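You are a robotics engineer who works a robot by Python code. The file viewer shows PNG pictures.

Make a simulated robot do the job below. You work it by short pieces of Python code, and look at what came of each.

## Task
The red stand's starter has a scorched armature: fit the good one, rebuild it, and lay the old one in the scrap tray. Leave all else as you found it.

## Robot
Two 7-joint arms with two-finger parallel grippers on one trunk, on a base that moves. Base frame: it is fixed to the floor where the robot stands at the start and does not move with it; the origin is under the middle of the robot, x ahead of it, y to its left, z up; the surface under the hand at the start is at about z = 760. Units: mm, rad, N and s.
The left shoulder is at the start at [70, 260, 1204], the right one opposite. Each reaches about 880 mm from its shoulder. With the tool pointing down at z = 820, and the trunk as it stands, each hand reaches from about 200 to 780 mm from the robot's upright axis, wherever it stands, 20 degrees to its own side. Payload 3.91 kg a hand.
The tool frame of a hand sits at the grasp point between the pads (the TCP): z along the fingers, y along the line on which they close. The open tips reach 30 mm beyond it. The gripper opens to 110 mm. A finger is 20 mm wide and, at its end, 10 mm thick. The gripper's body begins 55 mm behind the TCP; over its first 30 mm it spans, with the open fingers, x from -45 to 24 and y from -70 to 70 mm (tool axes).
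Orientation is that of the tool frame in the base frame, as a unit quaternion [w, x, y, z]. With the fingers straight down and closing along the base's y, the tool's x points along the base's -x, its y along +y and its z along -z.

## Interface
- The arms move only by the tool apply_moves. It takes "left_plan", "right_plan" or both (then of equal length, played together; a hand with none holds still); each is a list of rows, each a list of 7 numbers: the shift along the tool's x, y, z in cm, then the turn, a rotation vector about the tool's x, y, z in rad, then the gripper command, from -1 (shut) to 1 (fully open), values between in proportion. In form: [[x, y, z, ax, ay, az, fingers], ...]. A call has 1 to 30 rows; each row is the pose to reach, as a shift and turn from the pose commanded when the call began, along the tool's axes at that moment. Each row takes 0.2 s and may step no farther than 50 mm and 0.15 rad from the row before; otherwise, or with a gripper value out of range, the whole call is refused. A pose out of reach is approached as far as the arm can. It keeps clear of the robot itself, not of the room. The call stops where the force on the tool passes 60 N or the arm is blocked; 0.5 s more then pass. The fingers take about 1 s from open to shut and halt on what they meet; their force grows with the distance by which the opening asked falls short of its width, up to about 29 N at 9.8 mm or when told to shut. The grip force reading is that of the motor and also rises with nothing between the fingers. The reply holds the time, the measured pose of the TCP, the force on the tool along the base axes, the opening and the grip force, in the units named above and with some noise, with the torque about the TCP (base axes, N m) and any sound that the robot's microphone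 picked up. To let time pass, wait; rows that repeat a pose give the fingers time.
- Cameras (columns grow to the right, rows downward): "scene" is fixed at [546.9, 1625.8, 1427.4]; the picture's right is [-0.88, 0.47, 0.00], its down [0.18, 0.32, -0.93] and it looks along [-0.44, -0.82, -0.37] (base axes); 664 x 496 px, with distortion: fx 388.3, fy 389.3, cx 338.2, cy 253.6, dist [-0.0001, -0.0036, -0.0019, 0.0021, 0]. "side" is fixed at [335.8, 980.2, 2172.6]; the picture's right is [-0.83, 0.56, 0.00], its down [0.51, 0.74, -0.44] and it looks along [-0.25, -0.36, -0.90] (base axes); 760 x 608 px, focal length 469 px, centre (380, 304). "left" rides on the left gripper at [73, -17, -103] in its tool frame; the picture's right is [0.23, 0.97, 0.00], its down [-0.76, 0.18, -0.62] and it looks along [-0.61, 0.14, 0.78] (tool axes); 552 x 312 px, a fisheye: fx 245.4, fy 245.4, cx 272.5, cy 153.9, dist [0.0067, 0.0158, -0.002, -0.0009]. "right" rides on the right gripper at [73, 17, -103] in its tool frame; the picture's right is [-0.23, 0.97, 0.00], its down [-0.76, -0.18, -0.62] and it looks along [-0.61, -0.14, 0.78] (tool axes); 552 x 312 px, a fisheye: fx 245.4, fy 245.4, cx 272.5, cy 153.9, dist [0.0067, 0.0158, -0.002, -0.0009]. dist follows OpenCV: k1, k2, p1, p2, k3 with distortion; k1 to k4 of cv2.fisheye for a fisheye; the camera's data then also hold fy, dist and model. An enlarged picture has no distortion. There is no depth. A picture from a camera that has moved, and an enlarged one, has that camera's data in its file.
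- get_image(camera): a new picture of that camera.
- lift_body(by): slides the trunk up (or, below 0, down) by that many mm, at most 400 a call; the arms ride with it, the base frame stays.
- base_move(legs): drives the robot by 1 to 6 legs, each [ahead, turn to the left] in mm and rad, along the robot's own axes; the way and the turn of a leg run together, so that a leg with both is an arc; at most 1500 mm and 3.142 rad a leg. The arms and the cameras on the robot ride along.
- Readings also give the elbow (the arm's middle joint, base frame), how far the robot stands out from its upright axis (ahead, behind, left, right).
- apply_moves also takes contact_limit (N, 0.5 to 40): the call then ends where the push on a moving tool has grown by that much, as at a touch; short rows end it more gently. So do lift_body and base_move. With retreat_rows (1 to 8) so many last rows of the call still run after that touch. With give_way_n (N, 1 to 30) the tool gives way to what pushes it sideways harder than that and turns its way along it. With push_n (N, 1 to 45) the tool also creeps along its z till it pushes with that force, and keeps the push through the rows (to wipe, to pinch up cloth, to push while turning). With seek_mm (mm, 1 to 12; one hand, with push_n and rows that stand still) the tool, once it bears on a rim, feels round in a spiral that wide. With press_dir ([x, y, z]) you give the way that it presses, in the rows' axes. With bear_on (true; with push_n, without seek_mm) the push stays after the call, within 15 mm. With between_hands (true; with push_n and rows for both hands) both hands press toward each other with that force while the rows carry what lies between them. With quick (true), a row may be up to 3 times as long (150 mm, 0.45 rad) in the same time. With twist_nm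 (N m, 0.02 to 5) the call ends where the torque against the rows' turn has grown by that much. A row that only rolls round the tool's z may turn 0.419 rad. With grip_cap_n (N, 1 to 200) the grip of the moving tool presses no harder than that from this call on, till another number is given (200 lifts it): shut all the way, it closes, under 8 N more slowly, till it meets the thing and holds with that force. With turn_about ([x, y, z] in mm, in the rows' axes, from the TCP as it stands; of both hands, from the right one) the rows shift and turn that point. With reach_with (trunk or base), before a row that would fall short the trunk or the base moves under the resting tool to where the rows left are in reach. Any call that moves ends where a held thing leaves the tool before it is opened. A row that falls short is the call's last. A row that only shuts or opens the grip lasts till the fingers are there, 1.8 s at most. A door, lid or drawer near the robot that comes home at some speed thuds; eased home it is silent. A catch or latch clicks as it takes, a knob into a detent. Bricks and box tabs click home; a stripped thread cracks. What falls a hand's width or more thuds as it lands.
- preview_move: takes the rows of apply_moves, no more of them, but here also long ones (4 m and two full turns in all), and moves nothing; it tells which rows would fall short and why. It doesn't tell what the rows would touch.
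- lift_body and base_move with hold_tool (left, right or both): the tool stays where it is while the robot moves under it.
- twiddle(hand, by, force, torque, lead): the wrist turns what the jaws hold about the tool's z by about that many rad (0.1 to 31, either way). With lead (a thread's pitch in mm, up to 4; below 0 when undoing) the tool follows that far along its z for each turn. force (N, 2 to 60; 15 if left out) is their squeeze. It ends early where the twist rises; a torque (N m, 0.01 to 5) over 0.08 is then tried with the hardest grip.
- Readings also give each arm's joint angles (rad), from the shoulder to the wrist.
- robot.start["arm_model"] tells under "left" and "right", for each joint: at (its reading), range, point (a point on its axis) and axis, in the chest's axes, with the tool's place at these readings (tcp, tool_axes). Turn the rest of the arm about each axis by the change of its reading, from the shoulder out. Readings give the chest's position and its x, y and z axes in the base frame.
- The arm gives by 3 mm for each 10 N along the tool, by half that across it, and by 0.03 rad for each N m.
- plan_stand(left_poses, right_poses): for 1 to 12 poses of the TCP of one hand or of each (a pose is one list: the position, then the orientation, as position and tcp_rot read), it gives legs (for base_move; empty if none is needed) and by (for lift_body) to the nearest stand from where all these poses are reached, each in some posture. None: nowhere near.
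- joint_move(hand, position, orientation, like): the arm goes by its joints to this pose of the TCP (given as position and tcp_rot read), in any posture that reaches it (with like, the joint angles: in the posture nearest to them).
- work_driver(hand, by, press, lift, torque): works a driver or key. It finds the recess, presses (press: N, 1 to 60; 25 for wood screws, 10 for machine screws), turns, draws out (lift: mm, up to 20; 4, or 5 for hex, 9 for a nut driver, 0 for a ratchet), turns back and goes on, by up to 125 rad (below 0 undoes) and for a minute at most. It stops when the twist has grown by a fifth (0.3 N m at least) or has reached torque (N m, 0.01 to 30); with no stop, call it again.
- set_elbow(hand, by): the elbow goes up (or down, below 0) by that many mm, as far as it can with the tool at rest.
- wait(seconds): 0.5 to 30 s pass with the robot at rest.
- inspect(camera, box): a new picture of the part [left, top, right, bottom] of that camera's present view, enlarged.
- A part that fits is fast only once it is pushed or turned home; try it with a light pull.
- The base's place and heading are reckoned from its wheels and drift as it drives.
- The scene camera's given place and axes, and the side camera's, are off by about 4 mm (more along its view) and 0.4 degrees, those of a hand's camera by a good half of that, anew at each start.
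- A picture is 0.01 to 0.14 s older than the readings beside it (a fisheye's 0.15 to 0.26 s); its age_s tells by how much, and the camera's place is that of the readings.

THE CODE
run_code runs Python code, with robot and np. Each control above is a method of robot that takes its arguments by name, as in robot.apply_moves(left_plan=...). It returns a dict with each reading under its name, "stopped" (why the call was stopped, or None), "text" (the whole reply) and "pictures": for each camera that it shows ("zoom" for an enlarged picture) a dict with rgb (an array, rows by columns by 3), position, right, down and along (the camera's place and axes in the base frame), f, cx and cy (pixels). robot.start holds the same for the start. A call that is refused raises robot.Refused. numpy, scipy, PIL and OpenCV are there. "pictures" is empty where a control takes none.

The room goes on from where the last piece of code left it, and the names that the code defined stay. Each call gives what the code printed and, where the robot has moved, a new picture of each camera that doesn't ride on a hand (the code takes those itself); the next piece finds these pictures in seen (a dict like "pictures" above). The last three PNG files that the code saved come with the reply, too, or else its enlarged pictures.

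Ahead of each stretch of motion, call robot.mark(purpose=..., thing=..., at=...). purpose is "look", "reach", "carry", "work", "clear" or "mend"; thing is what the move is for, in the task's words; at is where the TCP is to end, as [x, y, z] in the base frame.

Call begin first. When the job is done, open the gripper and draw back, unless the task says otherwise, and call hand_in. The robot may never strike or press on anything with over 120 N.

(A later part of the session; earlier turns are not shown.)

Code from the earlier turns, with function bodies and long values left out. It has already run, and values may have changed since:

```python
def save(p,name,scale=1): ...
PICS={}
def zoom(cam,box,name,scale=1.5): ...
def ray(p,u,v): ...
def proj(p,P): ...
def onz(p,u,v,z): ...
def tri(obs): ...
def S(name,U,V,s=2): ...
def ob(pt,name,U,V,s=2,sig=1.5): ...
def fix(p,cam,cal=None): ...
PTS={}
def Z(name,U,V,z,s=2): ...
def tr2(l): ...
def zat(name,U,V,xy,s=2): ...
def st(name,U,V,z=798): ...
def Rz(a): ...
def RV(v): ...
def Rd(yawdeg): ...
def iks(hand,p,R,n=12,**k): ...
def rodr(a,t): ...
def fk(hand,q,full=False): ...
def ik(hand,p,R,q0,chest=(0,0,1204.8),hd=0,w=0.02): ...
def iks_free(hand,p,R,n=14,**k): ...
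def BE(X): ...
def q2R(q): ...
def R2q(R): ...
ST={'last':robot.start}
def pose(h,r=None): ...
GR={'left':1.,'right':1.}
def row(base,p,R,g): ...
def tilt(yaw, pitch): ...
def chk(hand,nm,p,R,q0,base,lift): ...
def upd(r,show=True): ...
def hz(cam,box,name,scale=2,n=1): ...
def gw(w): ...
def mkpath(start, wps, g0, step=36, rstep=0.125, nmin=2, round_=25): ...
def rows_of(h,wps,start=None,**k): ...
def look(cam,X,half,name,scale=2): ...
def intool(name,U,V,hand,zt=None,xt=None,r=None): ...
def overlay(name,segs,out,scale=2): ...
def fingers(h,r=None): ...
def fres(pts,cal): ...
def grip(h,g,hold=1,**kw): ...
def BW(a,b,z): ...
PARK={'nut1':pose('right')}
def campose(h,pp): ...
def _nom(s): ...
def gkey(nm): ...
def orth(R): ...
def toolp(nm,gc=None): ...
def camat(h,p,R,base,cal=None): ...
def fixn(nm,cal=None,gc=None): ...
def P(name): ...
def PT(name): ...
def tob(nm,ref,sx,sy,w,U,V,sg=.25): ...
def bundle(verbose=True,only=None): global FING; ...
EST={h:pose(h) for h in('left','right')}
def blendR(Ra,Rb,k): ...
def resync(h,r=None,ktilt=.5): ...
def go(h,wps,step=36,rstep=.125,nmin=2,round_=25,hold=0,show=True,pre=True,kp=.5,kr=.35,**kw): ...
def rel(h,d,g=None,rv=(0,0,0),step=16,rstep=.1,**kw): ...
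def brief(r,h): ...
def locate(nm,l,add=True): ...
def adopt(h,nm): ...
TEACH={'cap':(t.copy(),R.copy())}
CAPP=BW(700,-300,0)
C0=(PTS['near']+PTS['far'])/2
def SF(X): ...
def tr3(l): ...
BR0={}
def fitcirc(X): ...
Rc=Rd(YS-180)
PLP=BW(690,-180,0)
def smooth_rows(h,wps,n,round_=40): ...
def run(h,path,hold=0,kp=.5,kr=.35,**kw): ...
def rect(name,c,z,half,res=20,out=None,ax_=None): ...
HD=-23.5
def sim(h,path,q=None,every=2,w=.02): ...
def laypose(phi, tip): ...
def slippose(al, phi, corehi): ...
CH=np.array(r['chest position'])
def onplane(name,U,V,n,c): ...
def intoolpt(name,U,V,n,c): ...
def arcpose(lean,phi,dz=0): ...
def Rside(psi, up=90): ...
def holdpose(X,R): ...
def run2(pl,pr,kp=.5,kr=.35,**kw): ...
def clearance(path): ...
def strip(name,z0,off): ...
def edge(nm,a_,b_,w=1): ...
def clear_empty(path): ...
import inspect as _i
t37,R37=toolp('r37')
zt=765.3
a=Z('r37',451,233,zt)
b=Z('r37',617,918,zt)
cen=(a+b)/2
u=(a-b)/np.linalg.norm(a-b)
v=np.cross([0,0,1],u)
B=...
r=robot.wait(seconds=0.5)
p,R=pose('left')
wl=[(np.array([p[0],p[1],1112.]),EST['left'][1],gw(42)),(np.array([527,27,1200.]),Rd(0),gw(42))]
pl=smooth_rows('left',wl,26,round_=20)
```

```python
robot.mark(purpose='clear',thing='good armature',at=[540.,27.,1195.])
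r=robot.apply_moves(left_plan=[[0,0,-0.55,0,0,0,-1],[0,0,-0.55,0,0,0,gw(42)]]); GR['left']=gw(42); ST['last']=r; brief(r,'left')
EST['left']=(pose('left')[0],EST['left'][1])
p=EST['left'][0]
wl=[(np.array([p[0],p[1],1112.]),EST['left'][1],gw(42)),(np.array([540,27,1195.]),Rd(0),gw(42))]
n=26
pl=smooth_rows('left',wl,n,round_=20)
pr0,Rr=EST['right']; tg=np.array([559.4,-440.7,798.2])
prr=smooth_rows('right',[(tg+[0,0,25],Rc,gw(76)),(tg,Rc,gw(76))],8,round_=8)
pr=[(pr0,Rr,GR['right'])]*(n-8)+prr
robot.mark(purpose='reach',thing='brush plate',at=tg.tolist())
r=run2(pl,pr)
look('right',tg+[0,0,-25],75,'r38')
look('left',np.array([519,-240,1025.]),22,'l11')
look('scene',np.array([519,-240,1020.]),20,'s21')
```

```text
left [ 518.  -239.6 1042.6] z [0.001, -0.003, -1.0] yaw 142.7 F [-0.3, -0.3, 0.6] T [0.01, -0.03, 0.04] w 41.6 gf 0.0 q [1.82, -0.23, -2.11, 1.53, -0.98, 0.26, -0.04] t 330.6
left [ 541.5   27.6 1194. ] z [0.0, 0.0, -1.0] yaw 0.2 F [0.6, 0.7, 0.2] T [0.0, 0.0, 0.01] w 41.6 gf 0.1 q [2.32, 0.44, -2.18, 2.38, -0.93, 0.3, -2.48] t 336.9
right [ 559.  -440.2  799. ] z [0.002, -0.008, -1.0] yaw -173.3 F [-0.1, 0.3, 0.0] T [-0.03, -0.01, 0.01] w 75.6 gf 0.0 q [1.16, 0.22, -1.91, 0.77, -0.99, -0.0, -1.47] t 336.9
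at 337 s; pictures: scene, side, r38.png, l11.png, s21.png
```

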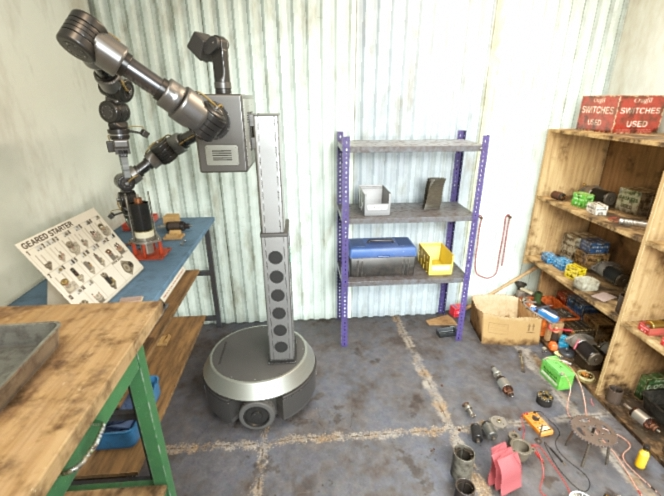

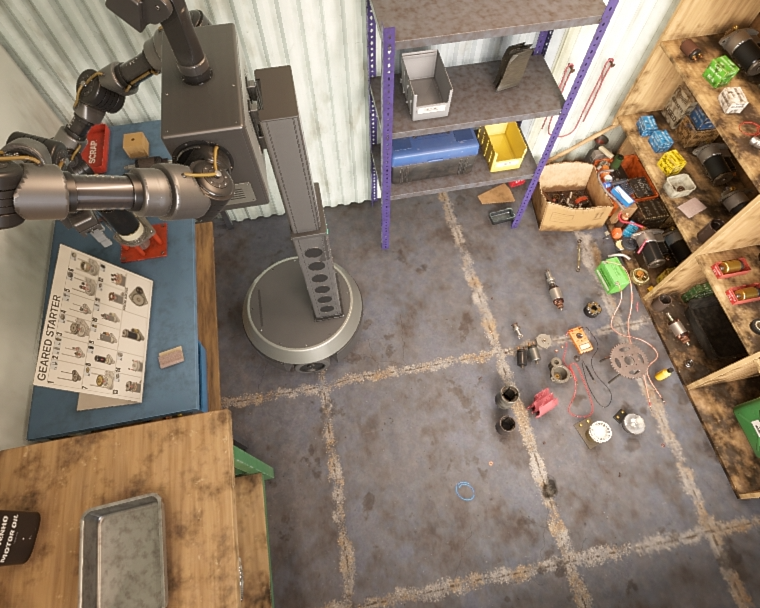

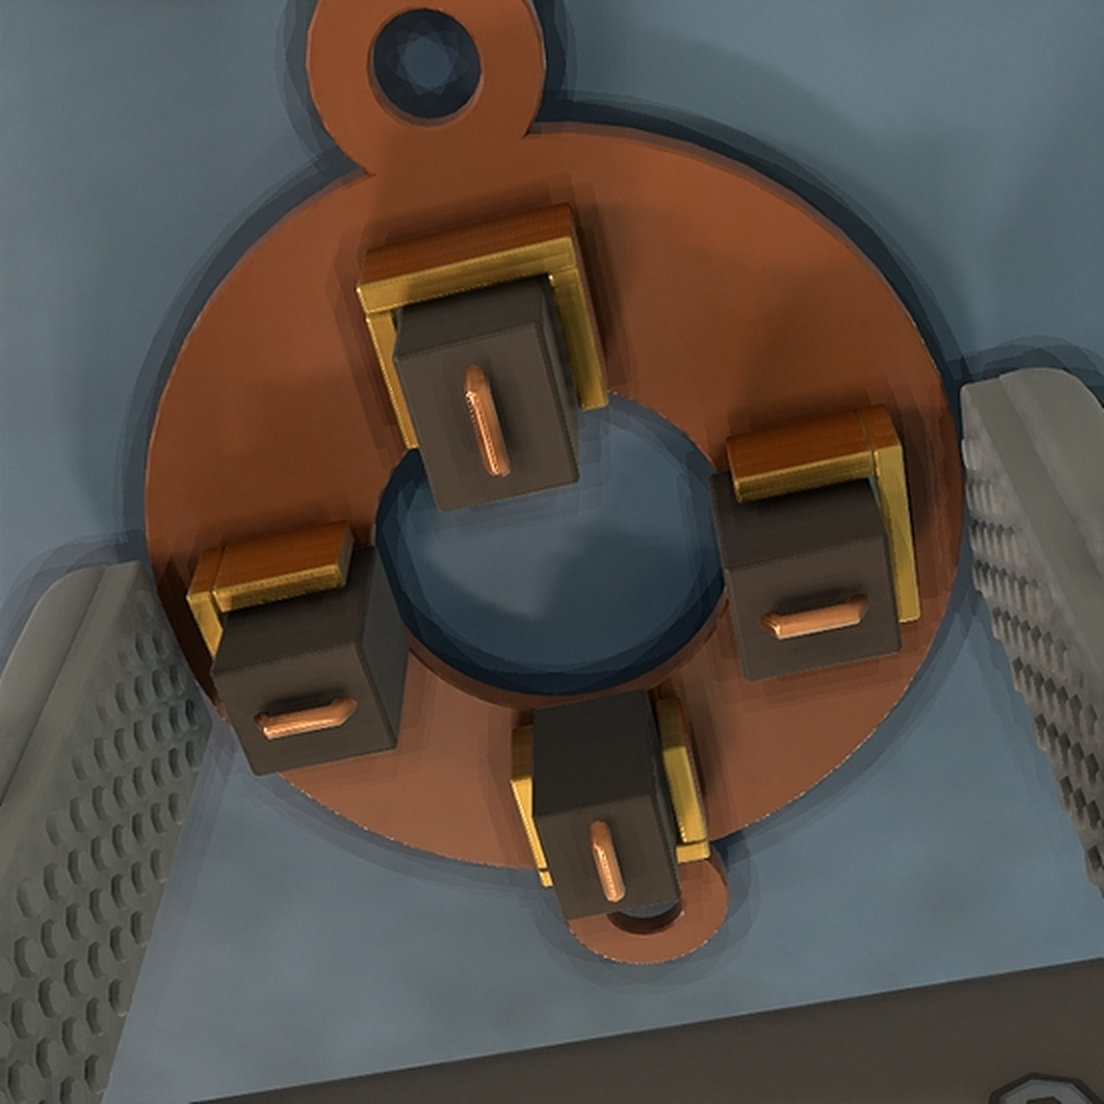

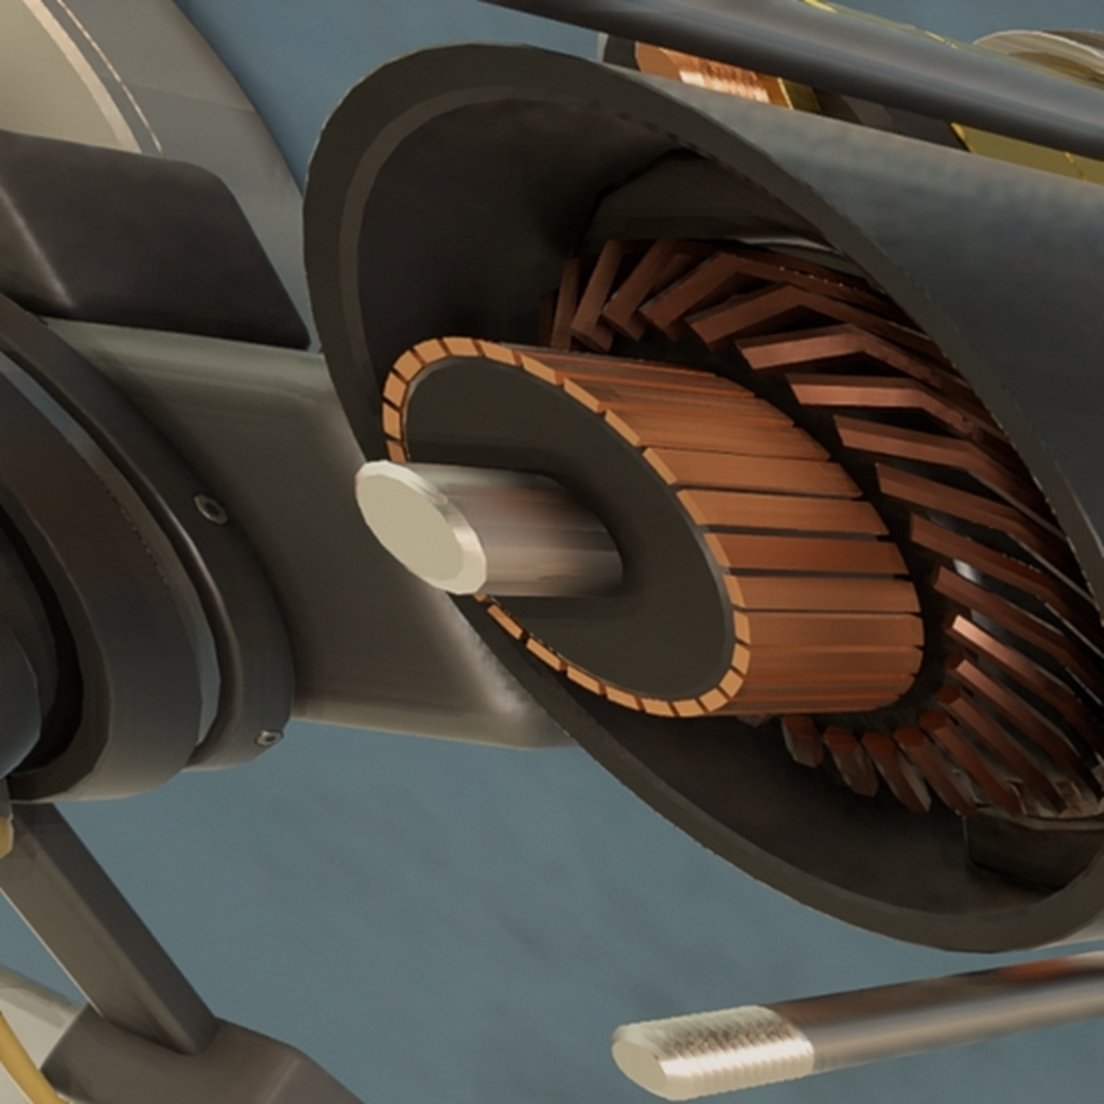

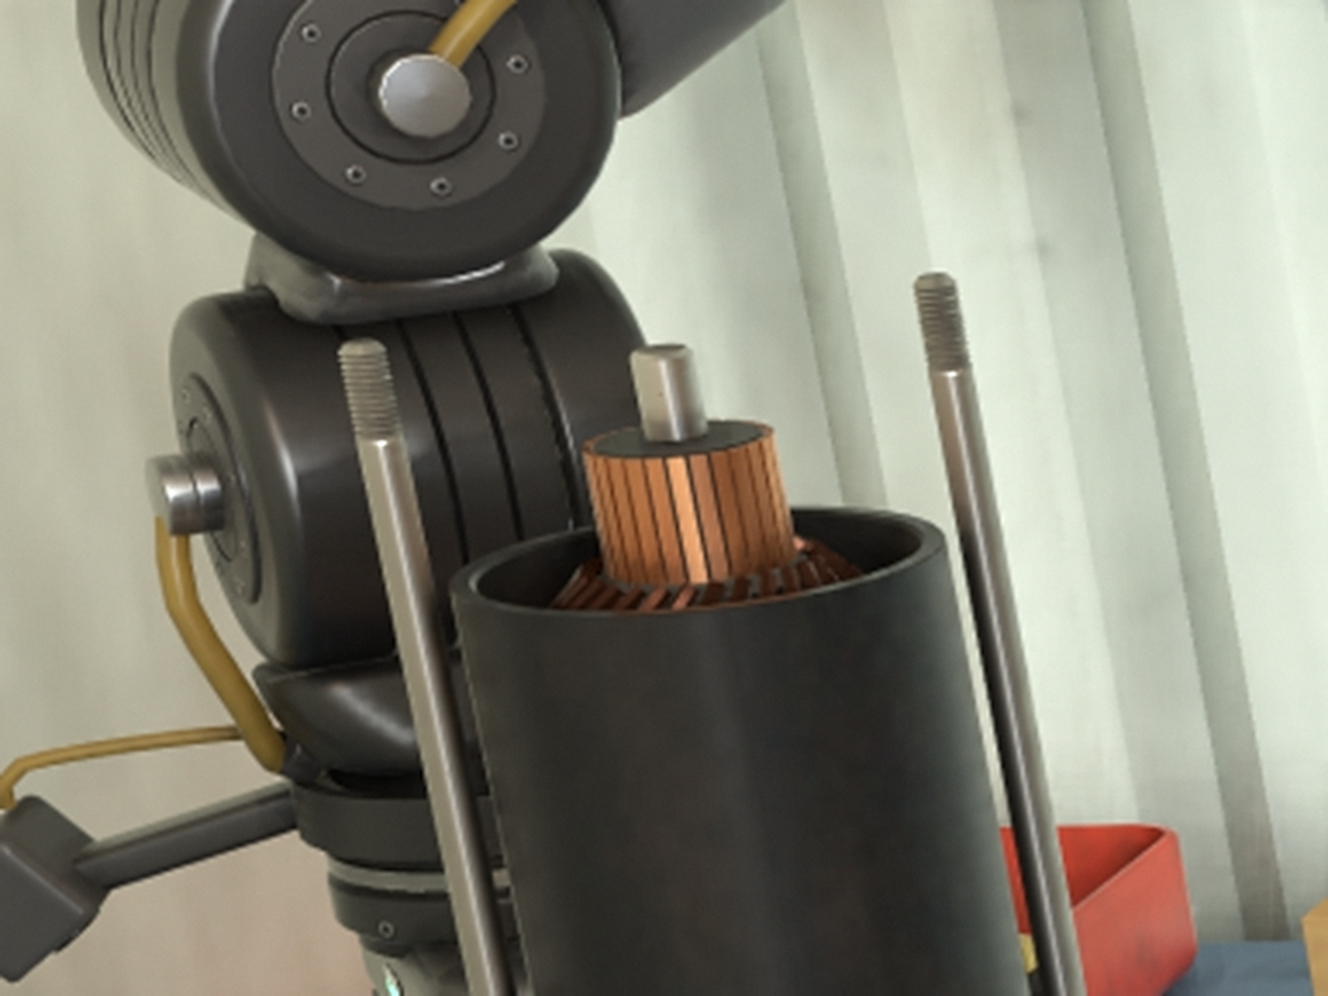

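```python
print('stub',zat('s21',660,349,C0),'comm',zat('s21',678,440,C0),'studs',zat('s21',362,343,PTS['far']),zat('s21',935,276,PTS['near']))
def tray_(nm,U,V,zt):
    t,R=toolp(nm); o,d=ray(P(nm),(U+.5)/2-.5,(V+.5)/2-.5); o=R.T@(o-t); d=R.T@d; return o+d*(zt-o[2])/d[2]
for nm,e1,e2,h1,h2 in [('r38',(427,67),(646,908),(188,596),(901,446)),('r22',(484,277),(644,886),(309,660),(829,558))]:
    for zt in(31,32,33,34):
        a=tray_(nm,*e1,zt); b=tray_(nm,*e2,zt); c=tray_(nm,*h1,zt-9.2); d=tray_(nm,*h2,zt-9.2)
        print(nm,zt,a.round(2),b.round(2),np.linalg.norm(a-b).round(2),'holders',c.round(2),d.round(2))
```

```text
stub (np.float64(1044.8), 0.1) comm (np.float64(1028.9), 0.1) studs (np.float64(1051.8), -0.2) (np.float64(1051.9), 0.1)
r38 31 [45.33 -0.38 31.  ] [-46.01  -0.36  31.  ] 91.34 holders [  8.68 -32.91  21.8 ] [ 9.   32.28 21.8 ]
r38 32 [45.12 -0.51 32.  ] [-46.88  -0.48  32.  ] 92.0 holders [  8.17 -33.3   22.8 ] [ 8.49 32.39 22.8 ]
r38 33 [44.9  -0.64 33.  ] [-47.75  -0.61  33.  ] 92.65 holders [  7.66 -33.68  23.8 ] [ 7.98 32.5  23.8 ]
r38 34 [44.68 -0.77 34.  ] [-48.63  -0.74  34.  ] 93.31 holders [  7.15 -34.07  24.8 ] [ 7.47 32.62 24.8 ]
r22 31 [45.15  0.09 31.  ] [-44.2    0.53  31.  ] 89.35 holders [  9.31 -31.92  21.8 ] [ 8.66 32.32 21.8 ]
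r22 32 [44.93 -0.04 32.  ] [-45.06   0.4   32.  ] 90.0 holders [  8.8 -32.3  22.8] [ 8.14 32.43 22.8 ]
r22 33 [44.72 -0.16 33.  ] [-45.92   0.28  33.  ] 90.64 holders [  8.3  -32.68  23.8 ] [ 7.63 32.54 23.8 ]
r22 34 [44.5  -0.29 34.  ] [-46.78   0.16  34.  ] 91.28 holders [  7.79 -33.06  24.8 ] [ 7.12 32.65 24.8 ]
at 337 s; pictures: none, as the robot has not moved
```

```python
r=grip('right',-1,grip_cap_n=22)
assert 62<r['right_grip_width']<66
p=EST['right'][0]
hov=np.array([520.2,-238.8,1097.])
robot.mark(purpose='carry',thing='brush plate',at=[520.2,-238.8,1043.7])
path=smooth_rows('right',[(p+[0,0,60],Rc,-1),(np.array([545,-385,1075.]),Rc,-1),(np.array([536,-335,1112.]),Rc,-1),(np.array([523,-255,1108.]),Rc,-1),(hov,Rc,-1)],28,round_=25)
sim('right',path,w=.004,every=4)
r=run('right',path)
look('right',hov+[0,0,-32],85,'r39')
look('left',np.array([519,-240,1050.]),28,'l12')
look('scene',np.array([519,-240,1050.]),20,'s22')
```

```text
right [ 559.3 -440.7  799. ] z [0.0, -0.006, -1.0] yaw -173.3 F [-1.0, -0.3, 0.1] T [0.03, -0.03, 0.01] w 64.5 gf 19.8 q [1.16, 0.22, -1.91, 0.77, -0.99, -0.0, -1.47] t 338.0
0 [ 689. -180.  800.] [ 1.12  0.24 -1.76  0.77 -1.05 -0.1  -1.55] e0.0 m0.41 j5 elb [ 510. -274. 1185.] wr [ 688. -179.  990.]
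4 [ 689. -180.  839.] [ 1.22  0.3  -1.85  0.96 -1.07 -0.07 -1.4 ] e0.0 m0.39 j5 elb [ 520. -297. 1219.] wr [ 689. -180. 1029.]
8 [ 679. -168.  917.] [ 1.43  0.35 -1.97  1.28 -1.1  -0.   -1.15] e0.0 m0.37 j5 elb [ 534. -318. 1290.] wr [ 679. -168. 1107.]
12 [ 666. -151.  997.] [ 1.64  0.36 -2.05  1.51 -1.12  0.09 -0.95] e0.0 m0.35 j5 elb [ 539. -322. 1363.] wr [ 666. -151. 1187.]
16 [ 651. -130. 1074.] [ 1.83  0.34 -2.09  1.66 -1.12  0.21 -0.79] e0.0 m0.35 j5 elb [ 532. -315. 1433.] wr [ 651. -130. 1264.]
20 [ 613.  -74. 1111.] [ 1.93  0.24 -2.07  1.8  -1.09  0.25 -0.57] e0.0 m0.37 j5 elb [ 530. -277. 1471.] wr [ 613.  -74. 1301.]
24 [ 579.  -21. 1104.] [ 1.92  0.12 -2.04  1.85 -1.08  0.23 -0.4 ] e0.0 m0.39 j5 elb [ 535. -233. 1471.] wr [ 579.  -21. 1294.]
27 [ 572.  -11. 1097.] [ 1.91  0.1  -2.03  1.85 -1.07  0.21 -0.37] e0.0 m0.39 j5 elb [ 537. -223. 1465.] wr [ 572.  -11. 1287.]
right [ 521.2 -239.9 1095.8] z [-0.002, 0.004, -1.0] yaw -173.5 F [0.2, -0.1, -0.9] T [0.0, 0.0, -0.01] w 64.5 gf 19.9 q [1.81, 0.13, -1.9, 1.83, -1.23, 0.16, -0.41] t 343.9
at 344 s; pictures: scene, side, r39.png, l12.png, s22.png
```

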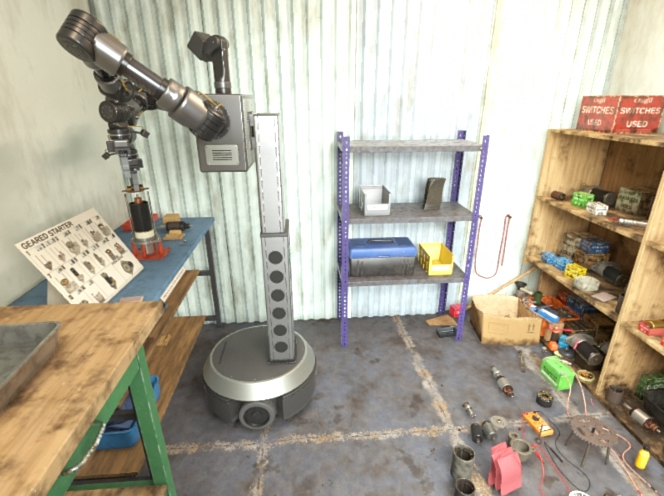

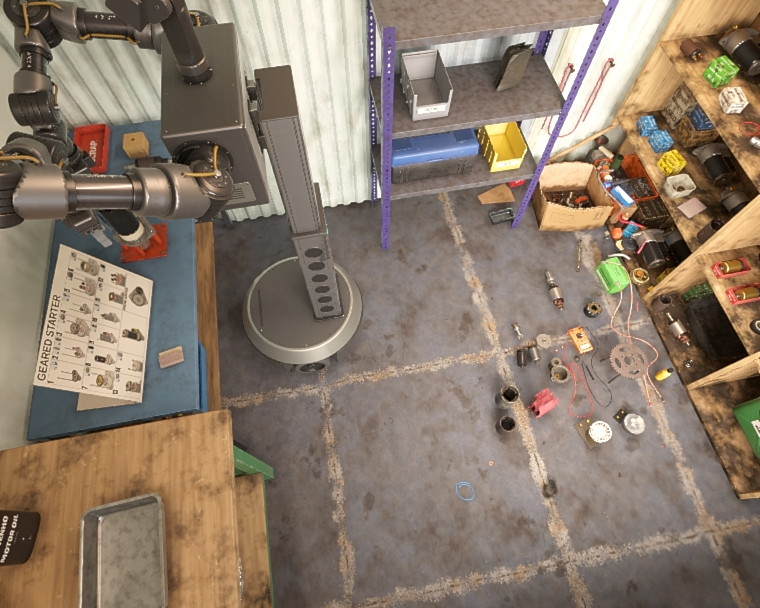

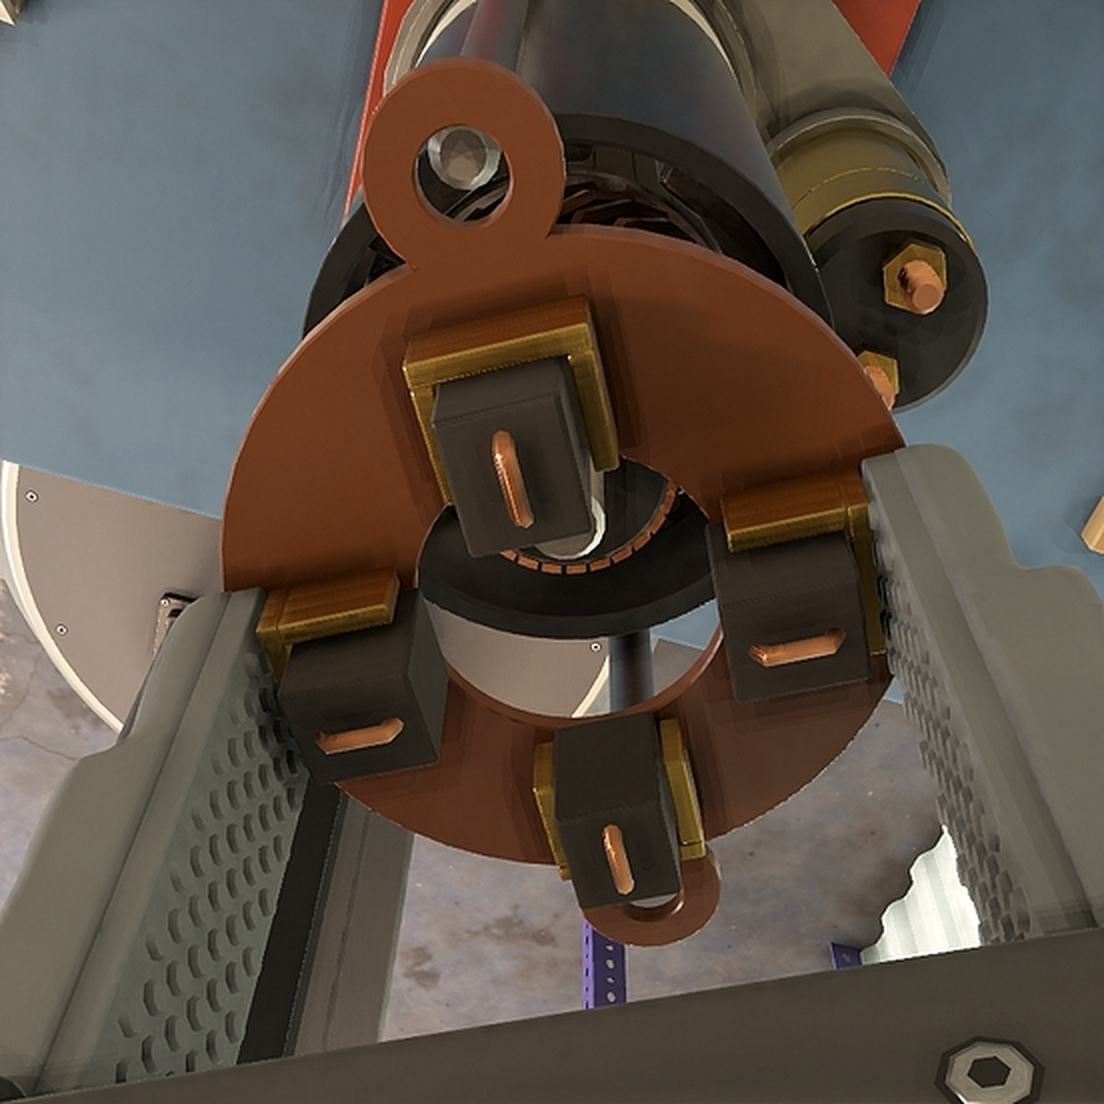

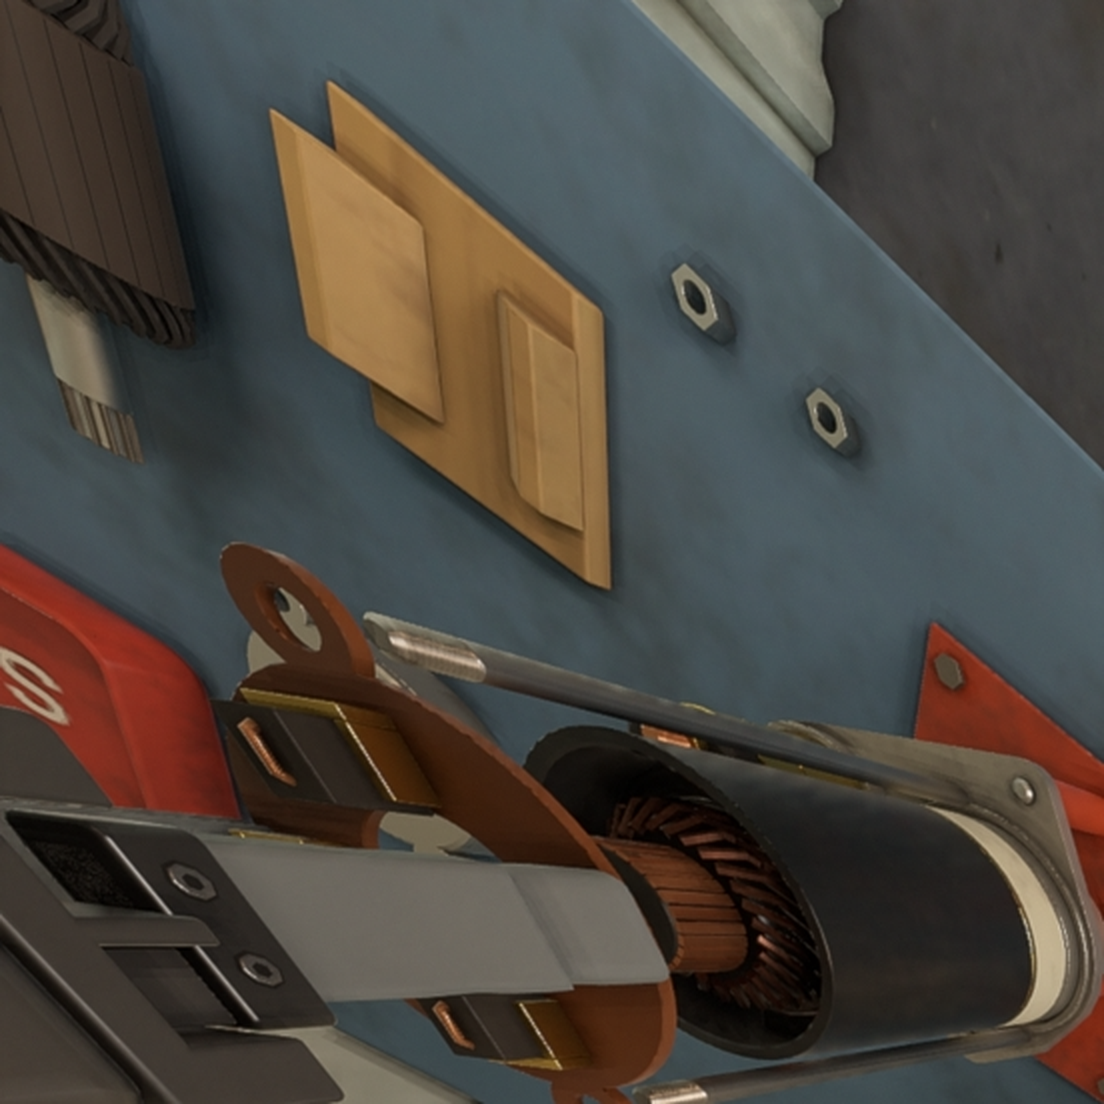

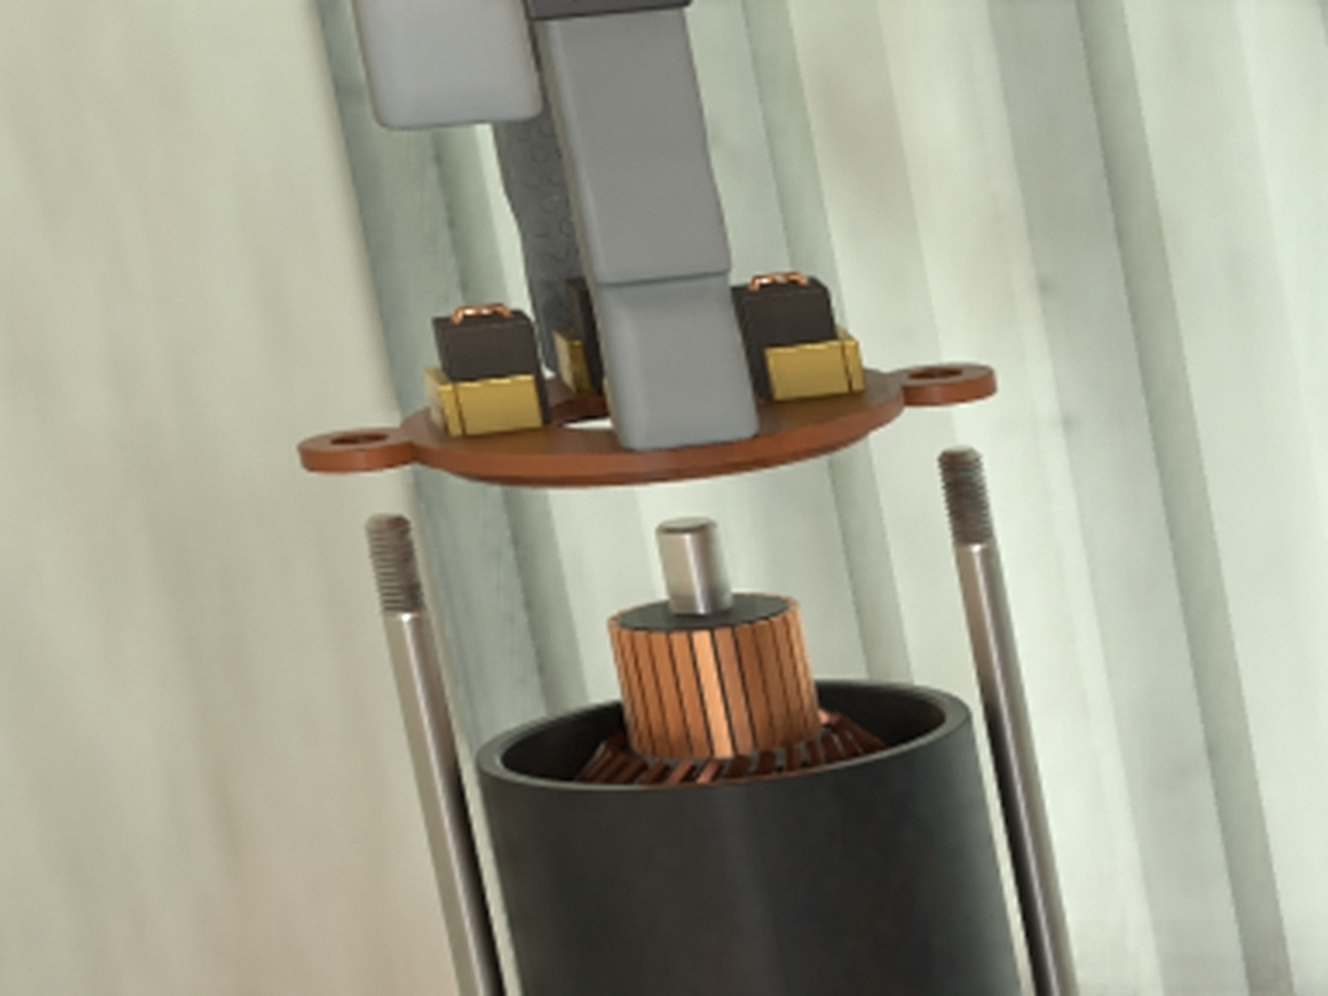

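```python
print('scene far ear',zat('s22',359,439,PTS['far']),'stud',zat('s22',388,519,PTS['far']))
print('scene near ear',zat('s22',935,372,PTS['near']),'stud',zat('s22',959,451,PTS['near']))
print('stub',zat('s22',685,523,C0))
print('left near ear',zat('l12',288,616,PTS['near']),'stud',zat('l12',377,632,PTS['near']))
t,R=toolp('r39'); print(t,R[:,2])
for k in ['far','tF','tN','ostub']:
    print(k,proj(P('r39'),PTS[k])[0]*2+.5)
zh=zat('s22',359,439,PTS['far'])[0]; zn=zat('s22',935,372,PTS['near'])[0]
print('far ear',Z('r39',465,174,zh),'far stud',Z('r39',462,154,1051.7),PTS['far'])
print('near ear',Z('r39',653,897,zn),PTS['near'])
look('right',PTS['far']+[0,0,8],22,'r40')
look('right',PTS['near']+[0,0,12],22,'r41')
look('right',np.array([519,-240,1055.]),42,'r42')
```

```text
scene far ear (np.float64(1065.3), 1.5) stud (np.float64(1051.4), -0.4)
scene near ear (np.float64(1065.8), 1.8) stud (np.float64(1051.7), 0.3)
stub (np.float64(1044.8), 0.1)
left near ear (np.float64(1066.4), -1.0) stud (np.float64(1051.0), -2.4)
[ 520.28 -240.47 1095.74] [-0.  0. -1.]
far [471.47 154.38]
tF [930.26 294.33]
tN [882.14 402.09]
ostub [575.   521.91]
far ear [ 565.32 -235.4  1065.3 ] far stud [ 564.08 -234.   1051.7 ] [ 563.92 -234.93 1051.62]
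near ear [ 474.82 -246.16 1065.8 ] [ 474.22 -245.7  1051.81]
at 344 s; pictures: r40.png, r41.png, r42.png
```

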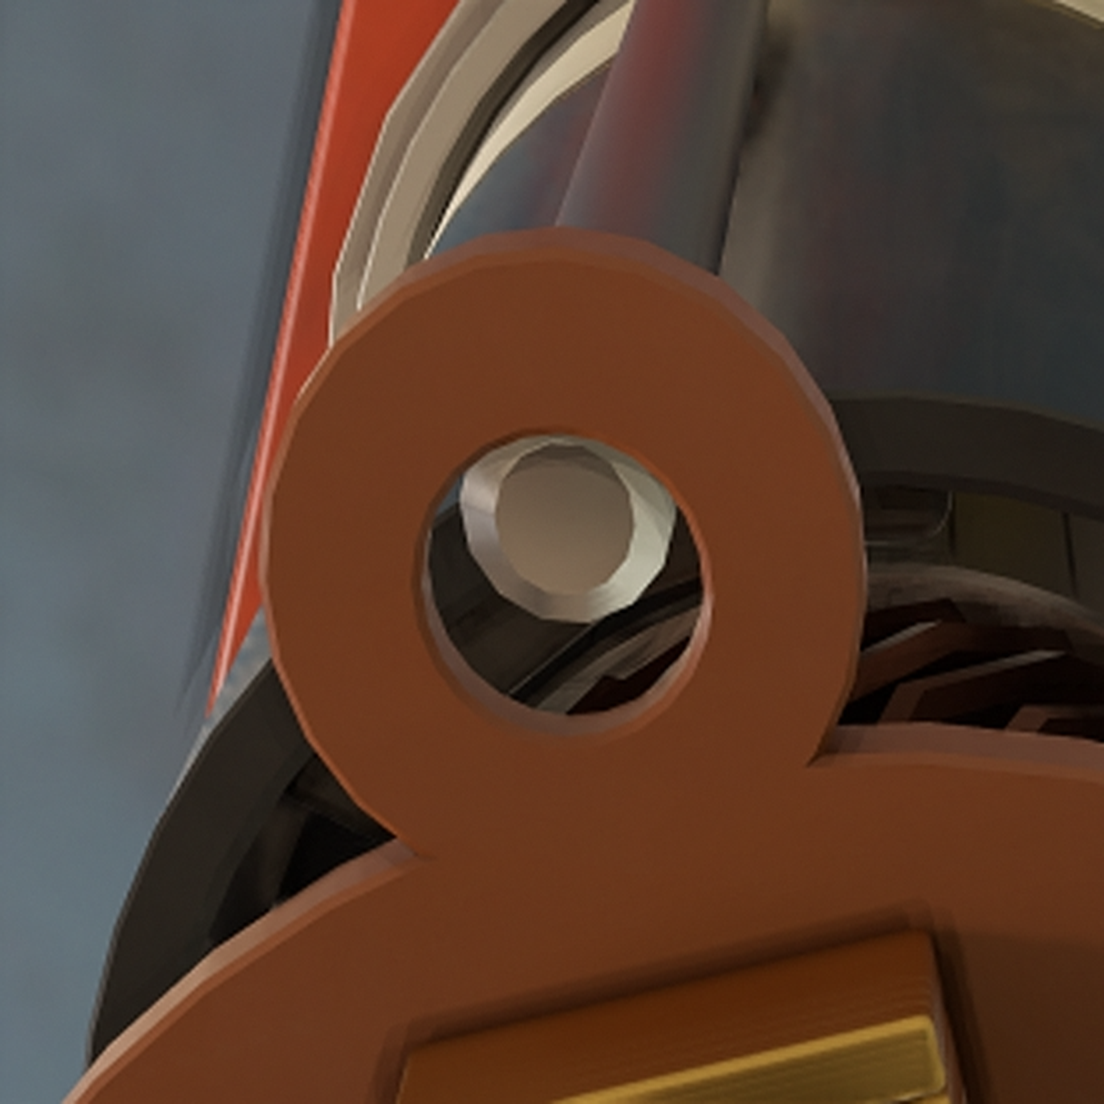

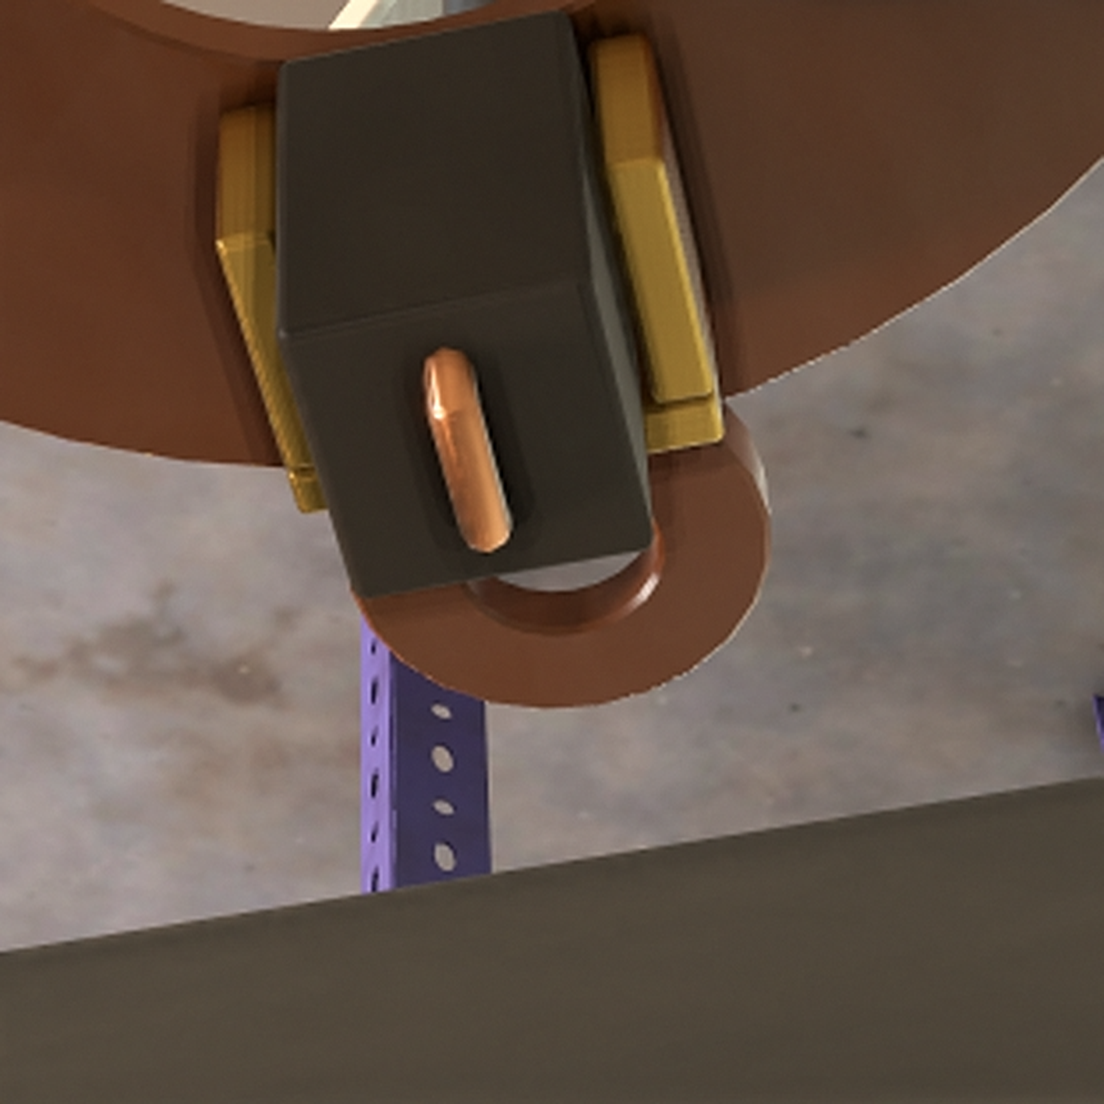

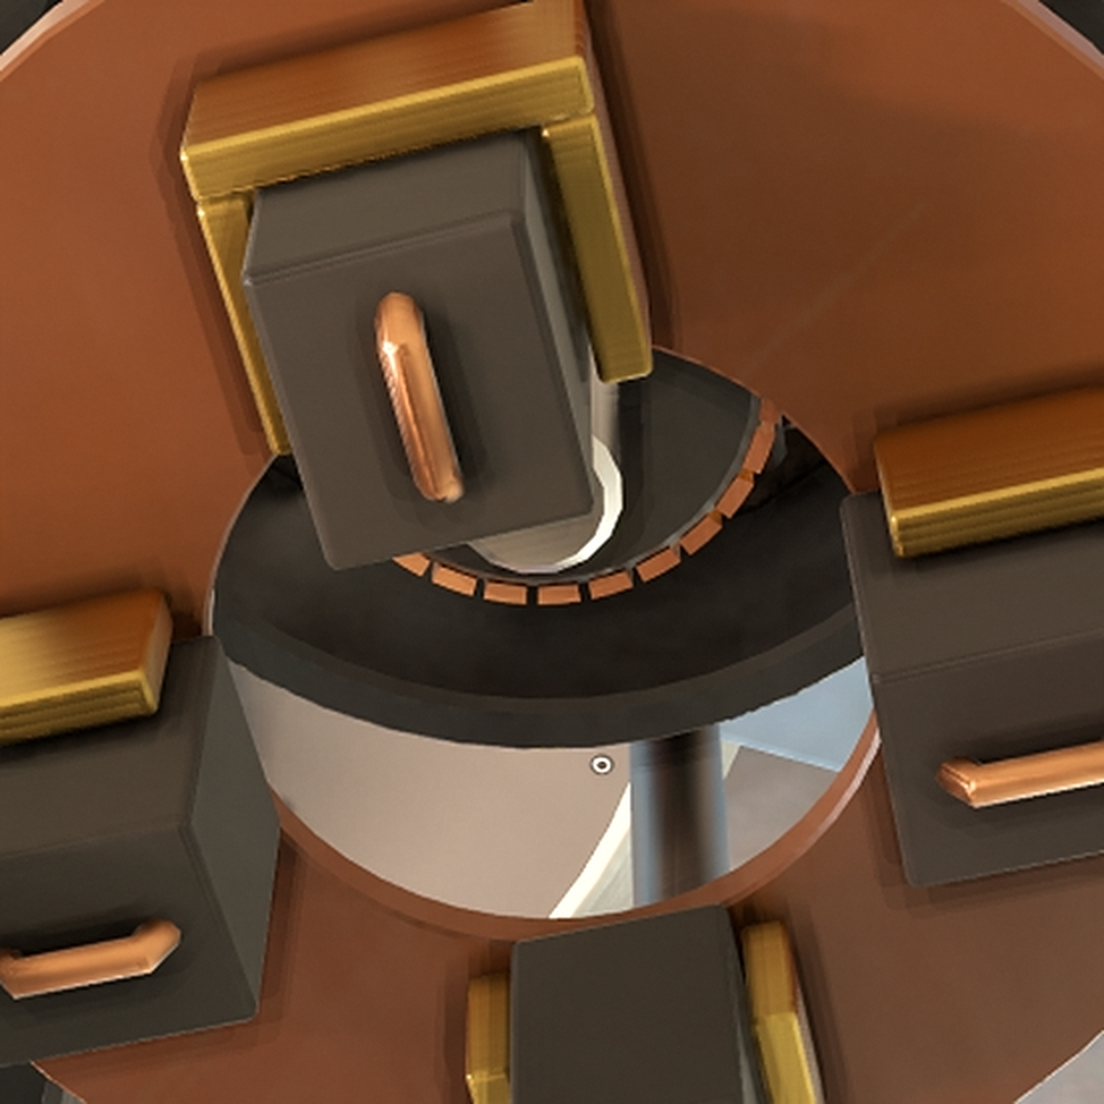

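```python
a=Z('r40',564,583,1065.4); b=Z('r40',565,519,1051.7); print('far ear-stud',a-b)
c=Z('r41',565,562,1065.7)
o,d=ray(P('r42'),(681+.5)/2-.5,(815+.5)/2-.5); X=o+d*(474.2+b[0]-563.92-o[0])/d[0]; print('near ear',c,'near stud',X,'ear dist',np.linalg.norm(a-c))
p,R=EST['right']; tg=p+np.array([-1.4,1.35,0])
r=go('right',[(tg+[0,0,-4],R,-1),(tg+[0,0,-30],R,-1)],step=4,round_=1,contact_limit=4)
look('right',np.array([519,-240,1036.]),42,'r43')
look('right',PTS['far']+[0,0,-12],22,'r44')
look('scene',np.array([519,-240,1040.]),20,'s23')
```

```text
far ear-stud [ 1.17 -1.07 13.7 ]
near ear [ 474.69 -245.99 1065.7 ] near stud [ 474.26 -244.94 1008.68] ear dist 91.09781253867189
right [ 518.8 -238.3 1084.5] z [-0.002, 0.004, -1.0] yaw -173.3 F [0.7, -0.3, -0.9] T [-0.01, -0.04, 0.01] w 64.5 gf 20.1 q [1.8, 0.13, -1.92, 1.83, -1.2, 0.14, -0.41] t 345.6
   >> stopped in row 6 (right hand): the force on the tool changed by as much as was asked; the commanded pose now lies on the row's line, as far along as the tool got |
at 346 s; pictures: scene, side, r43.png, r44.png, s23.png
```

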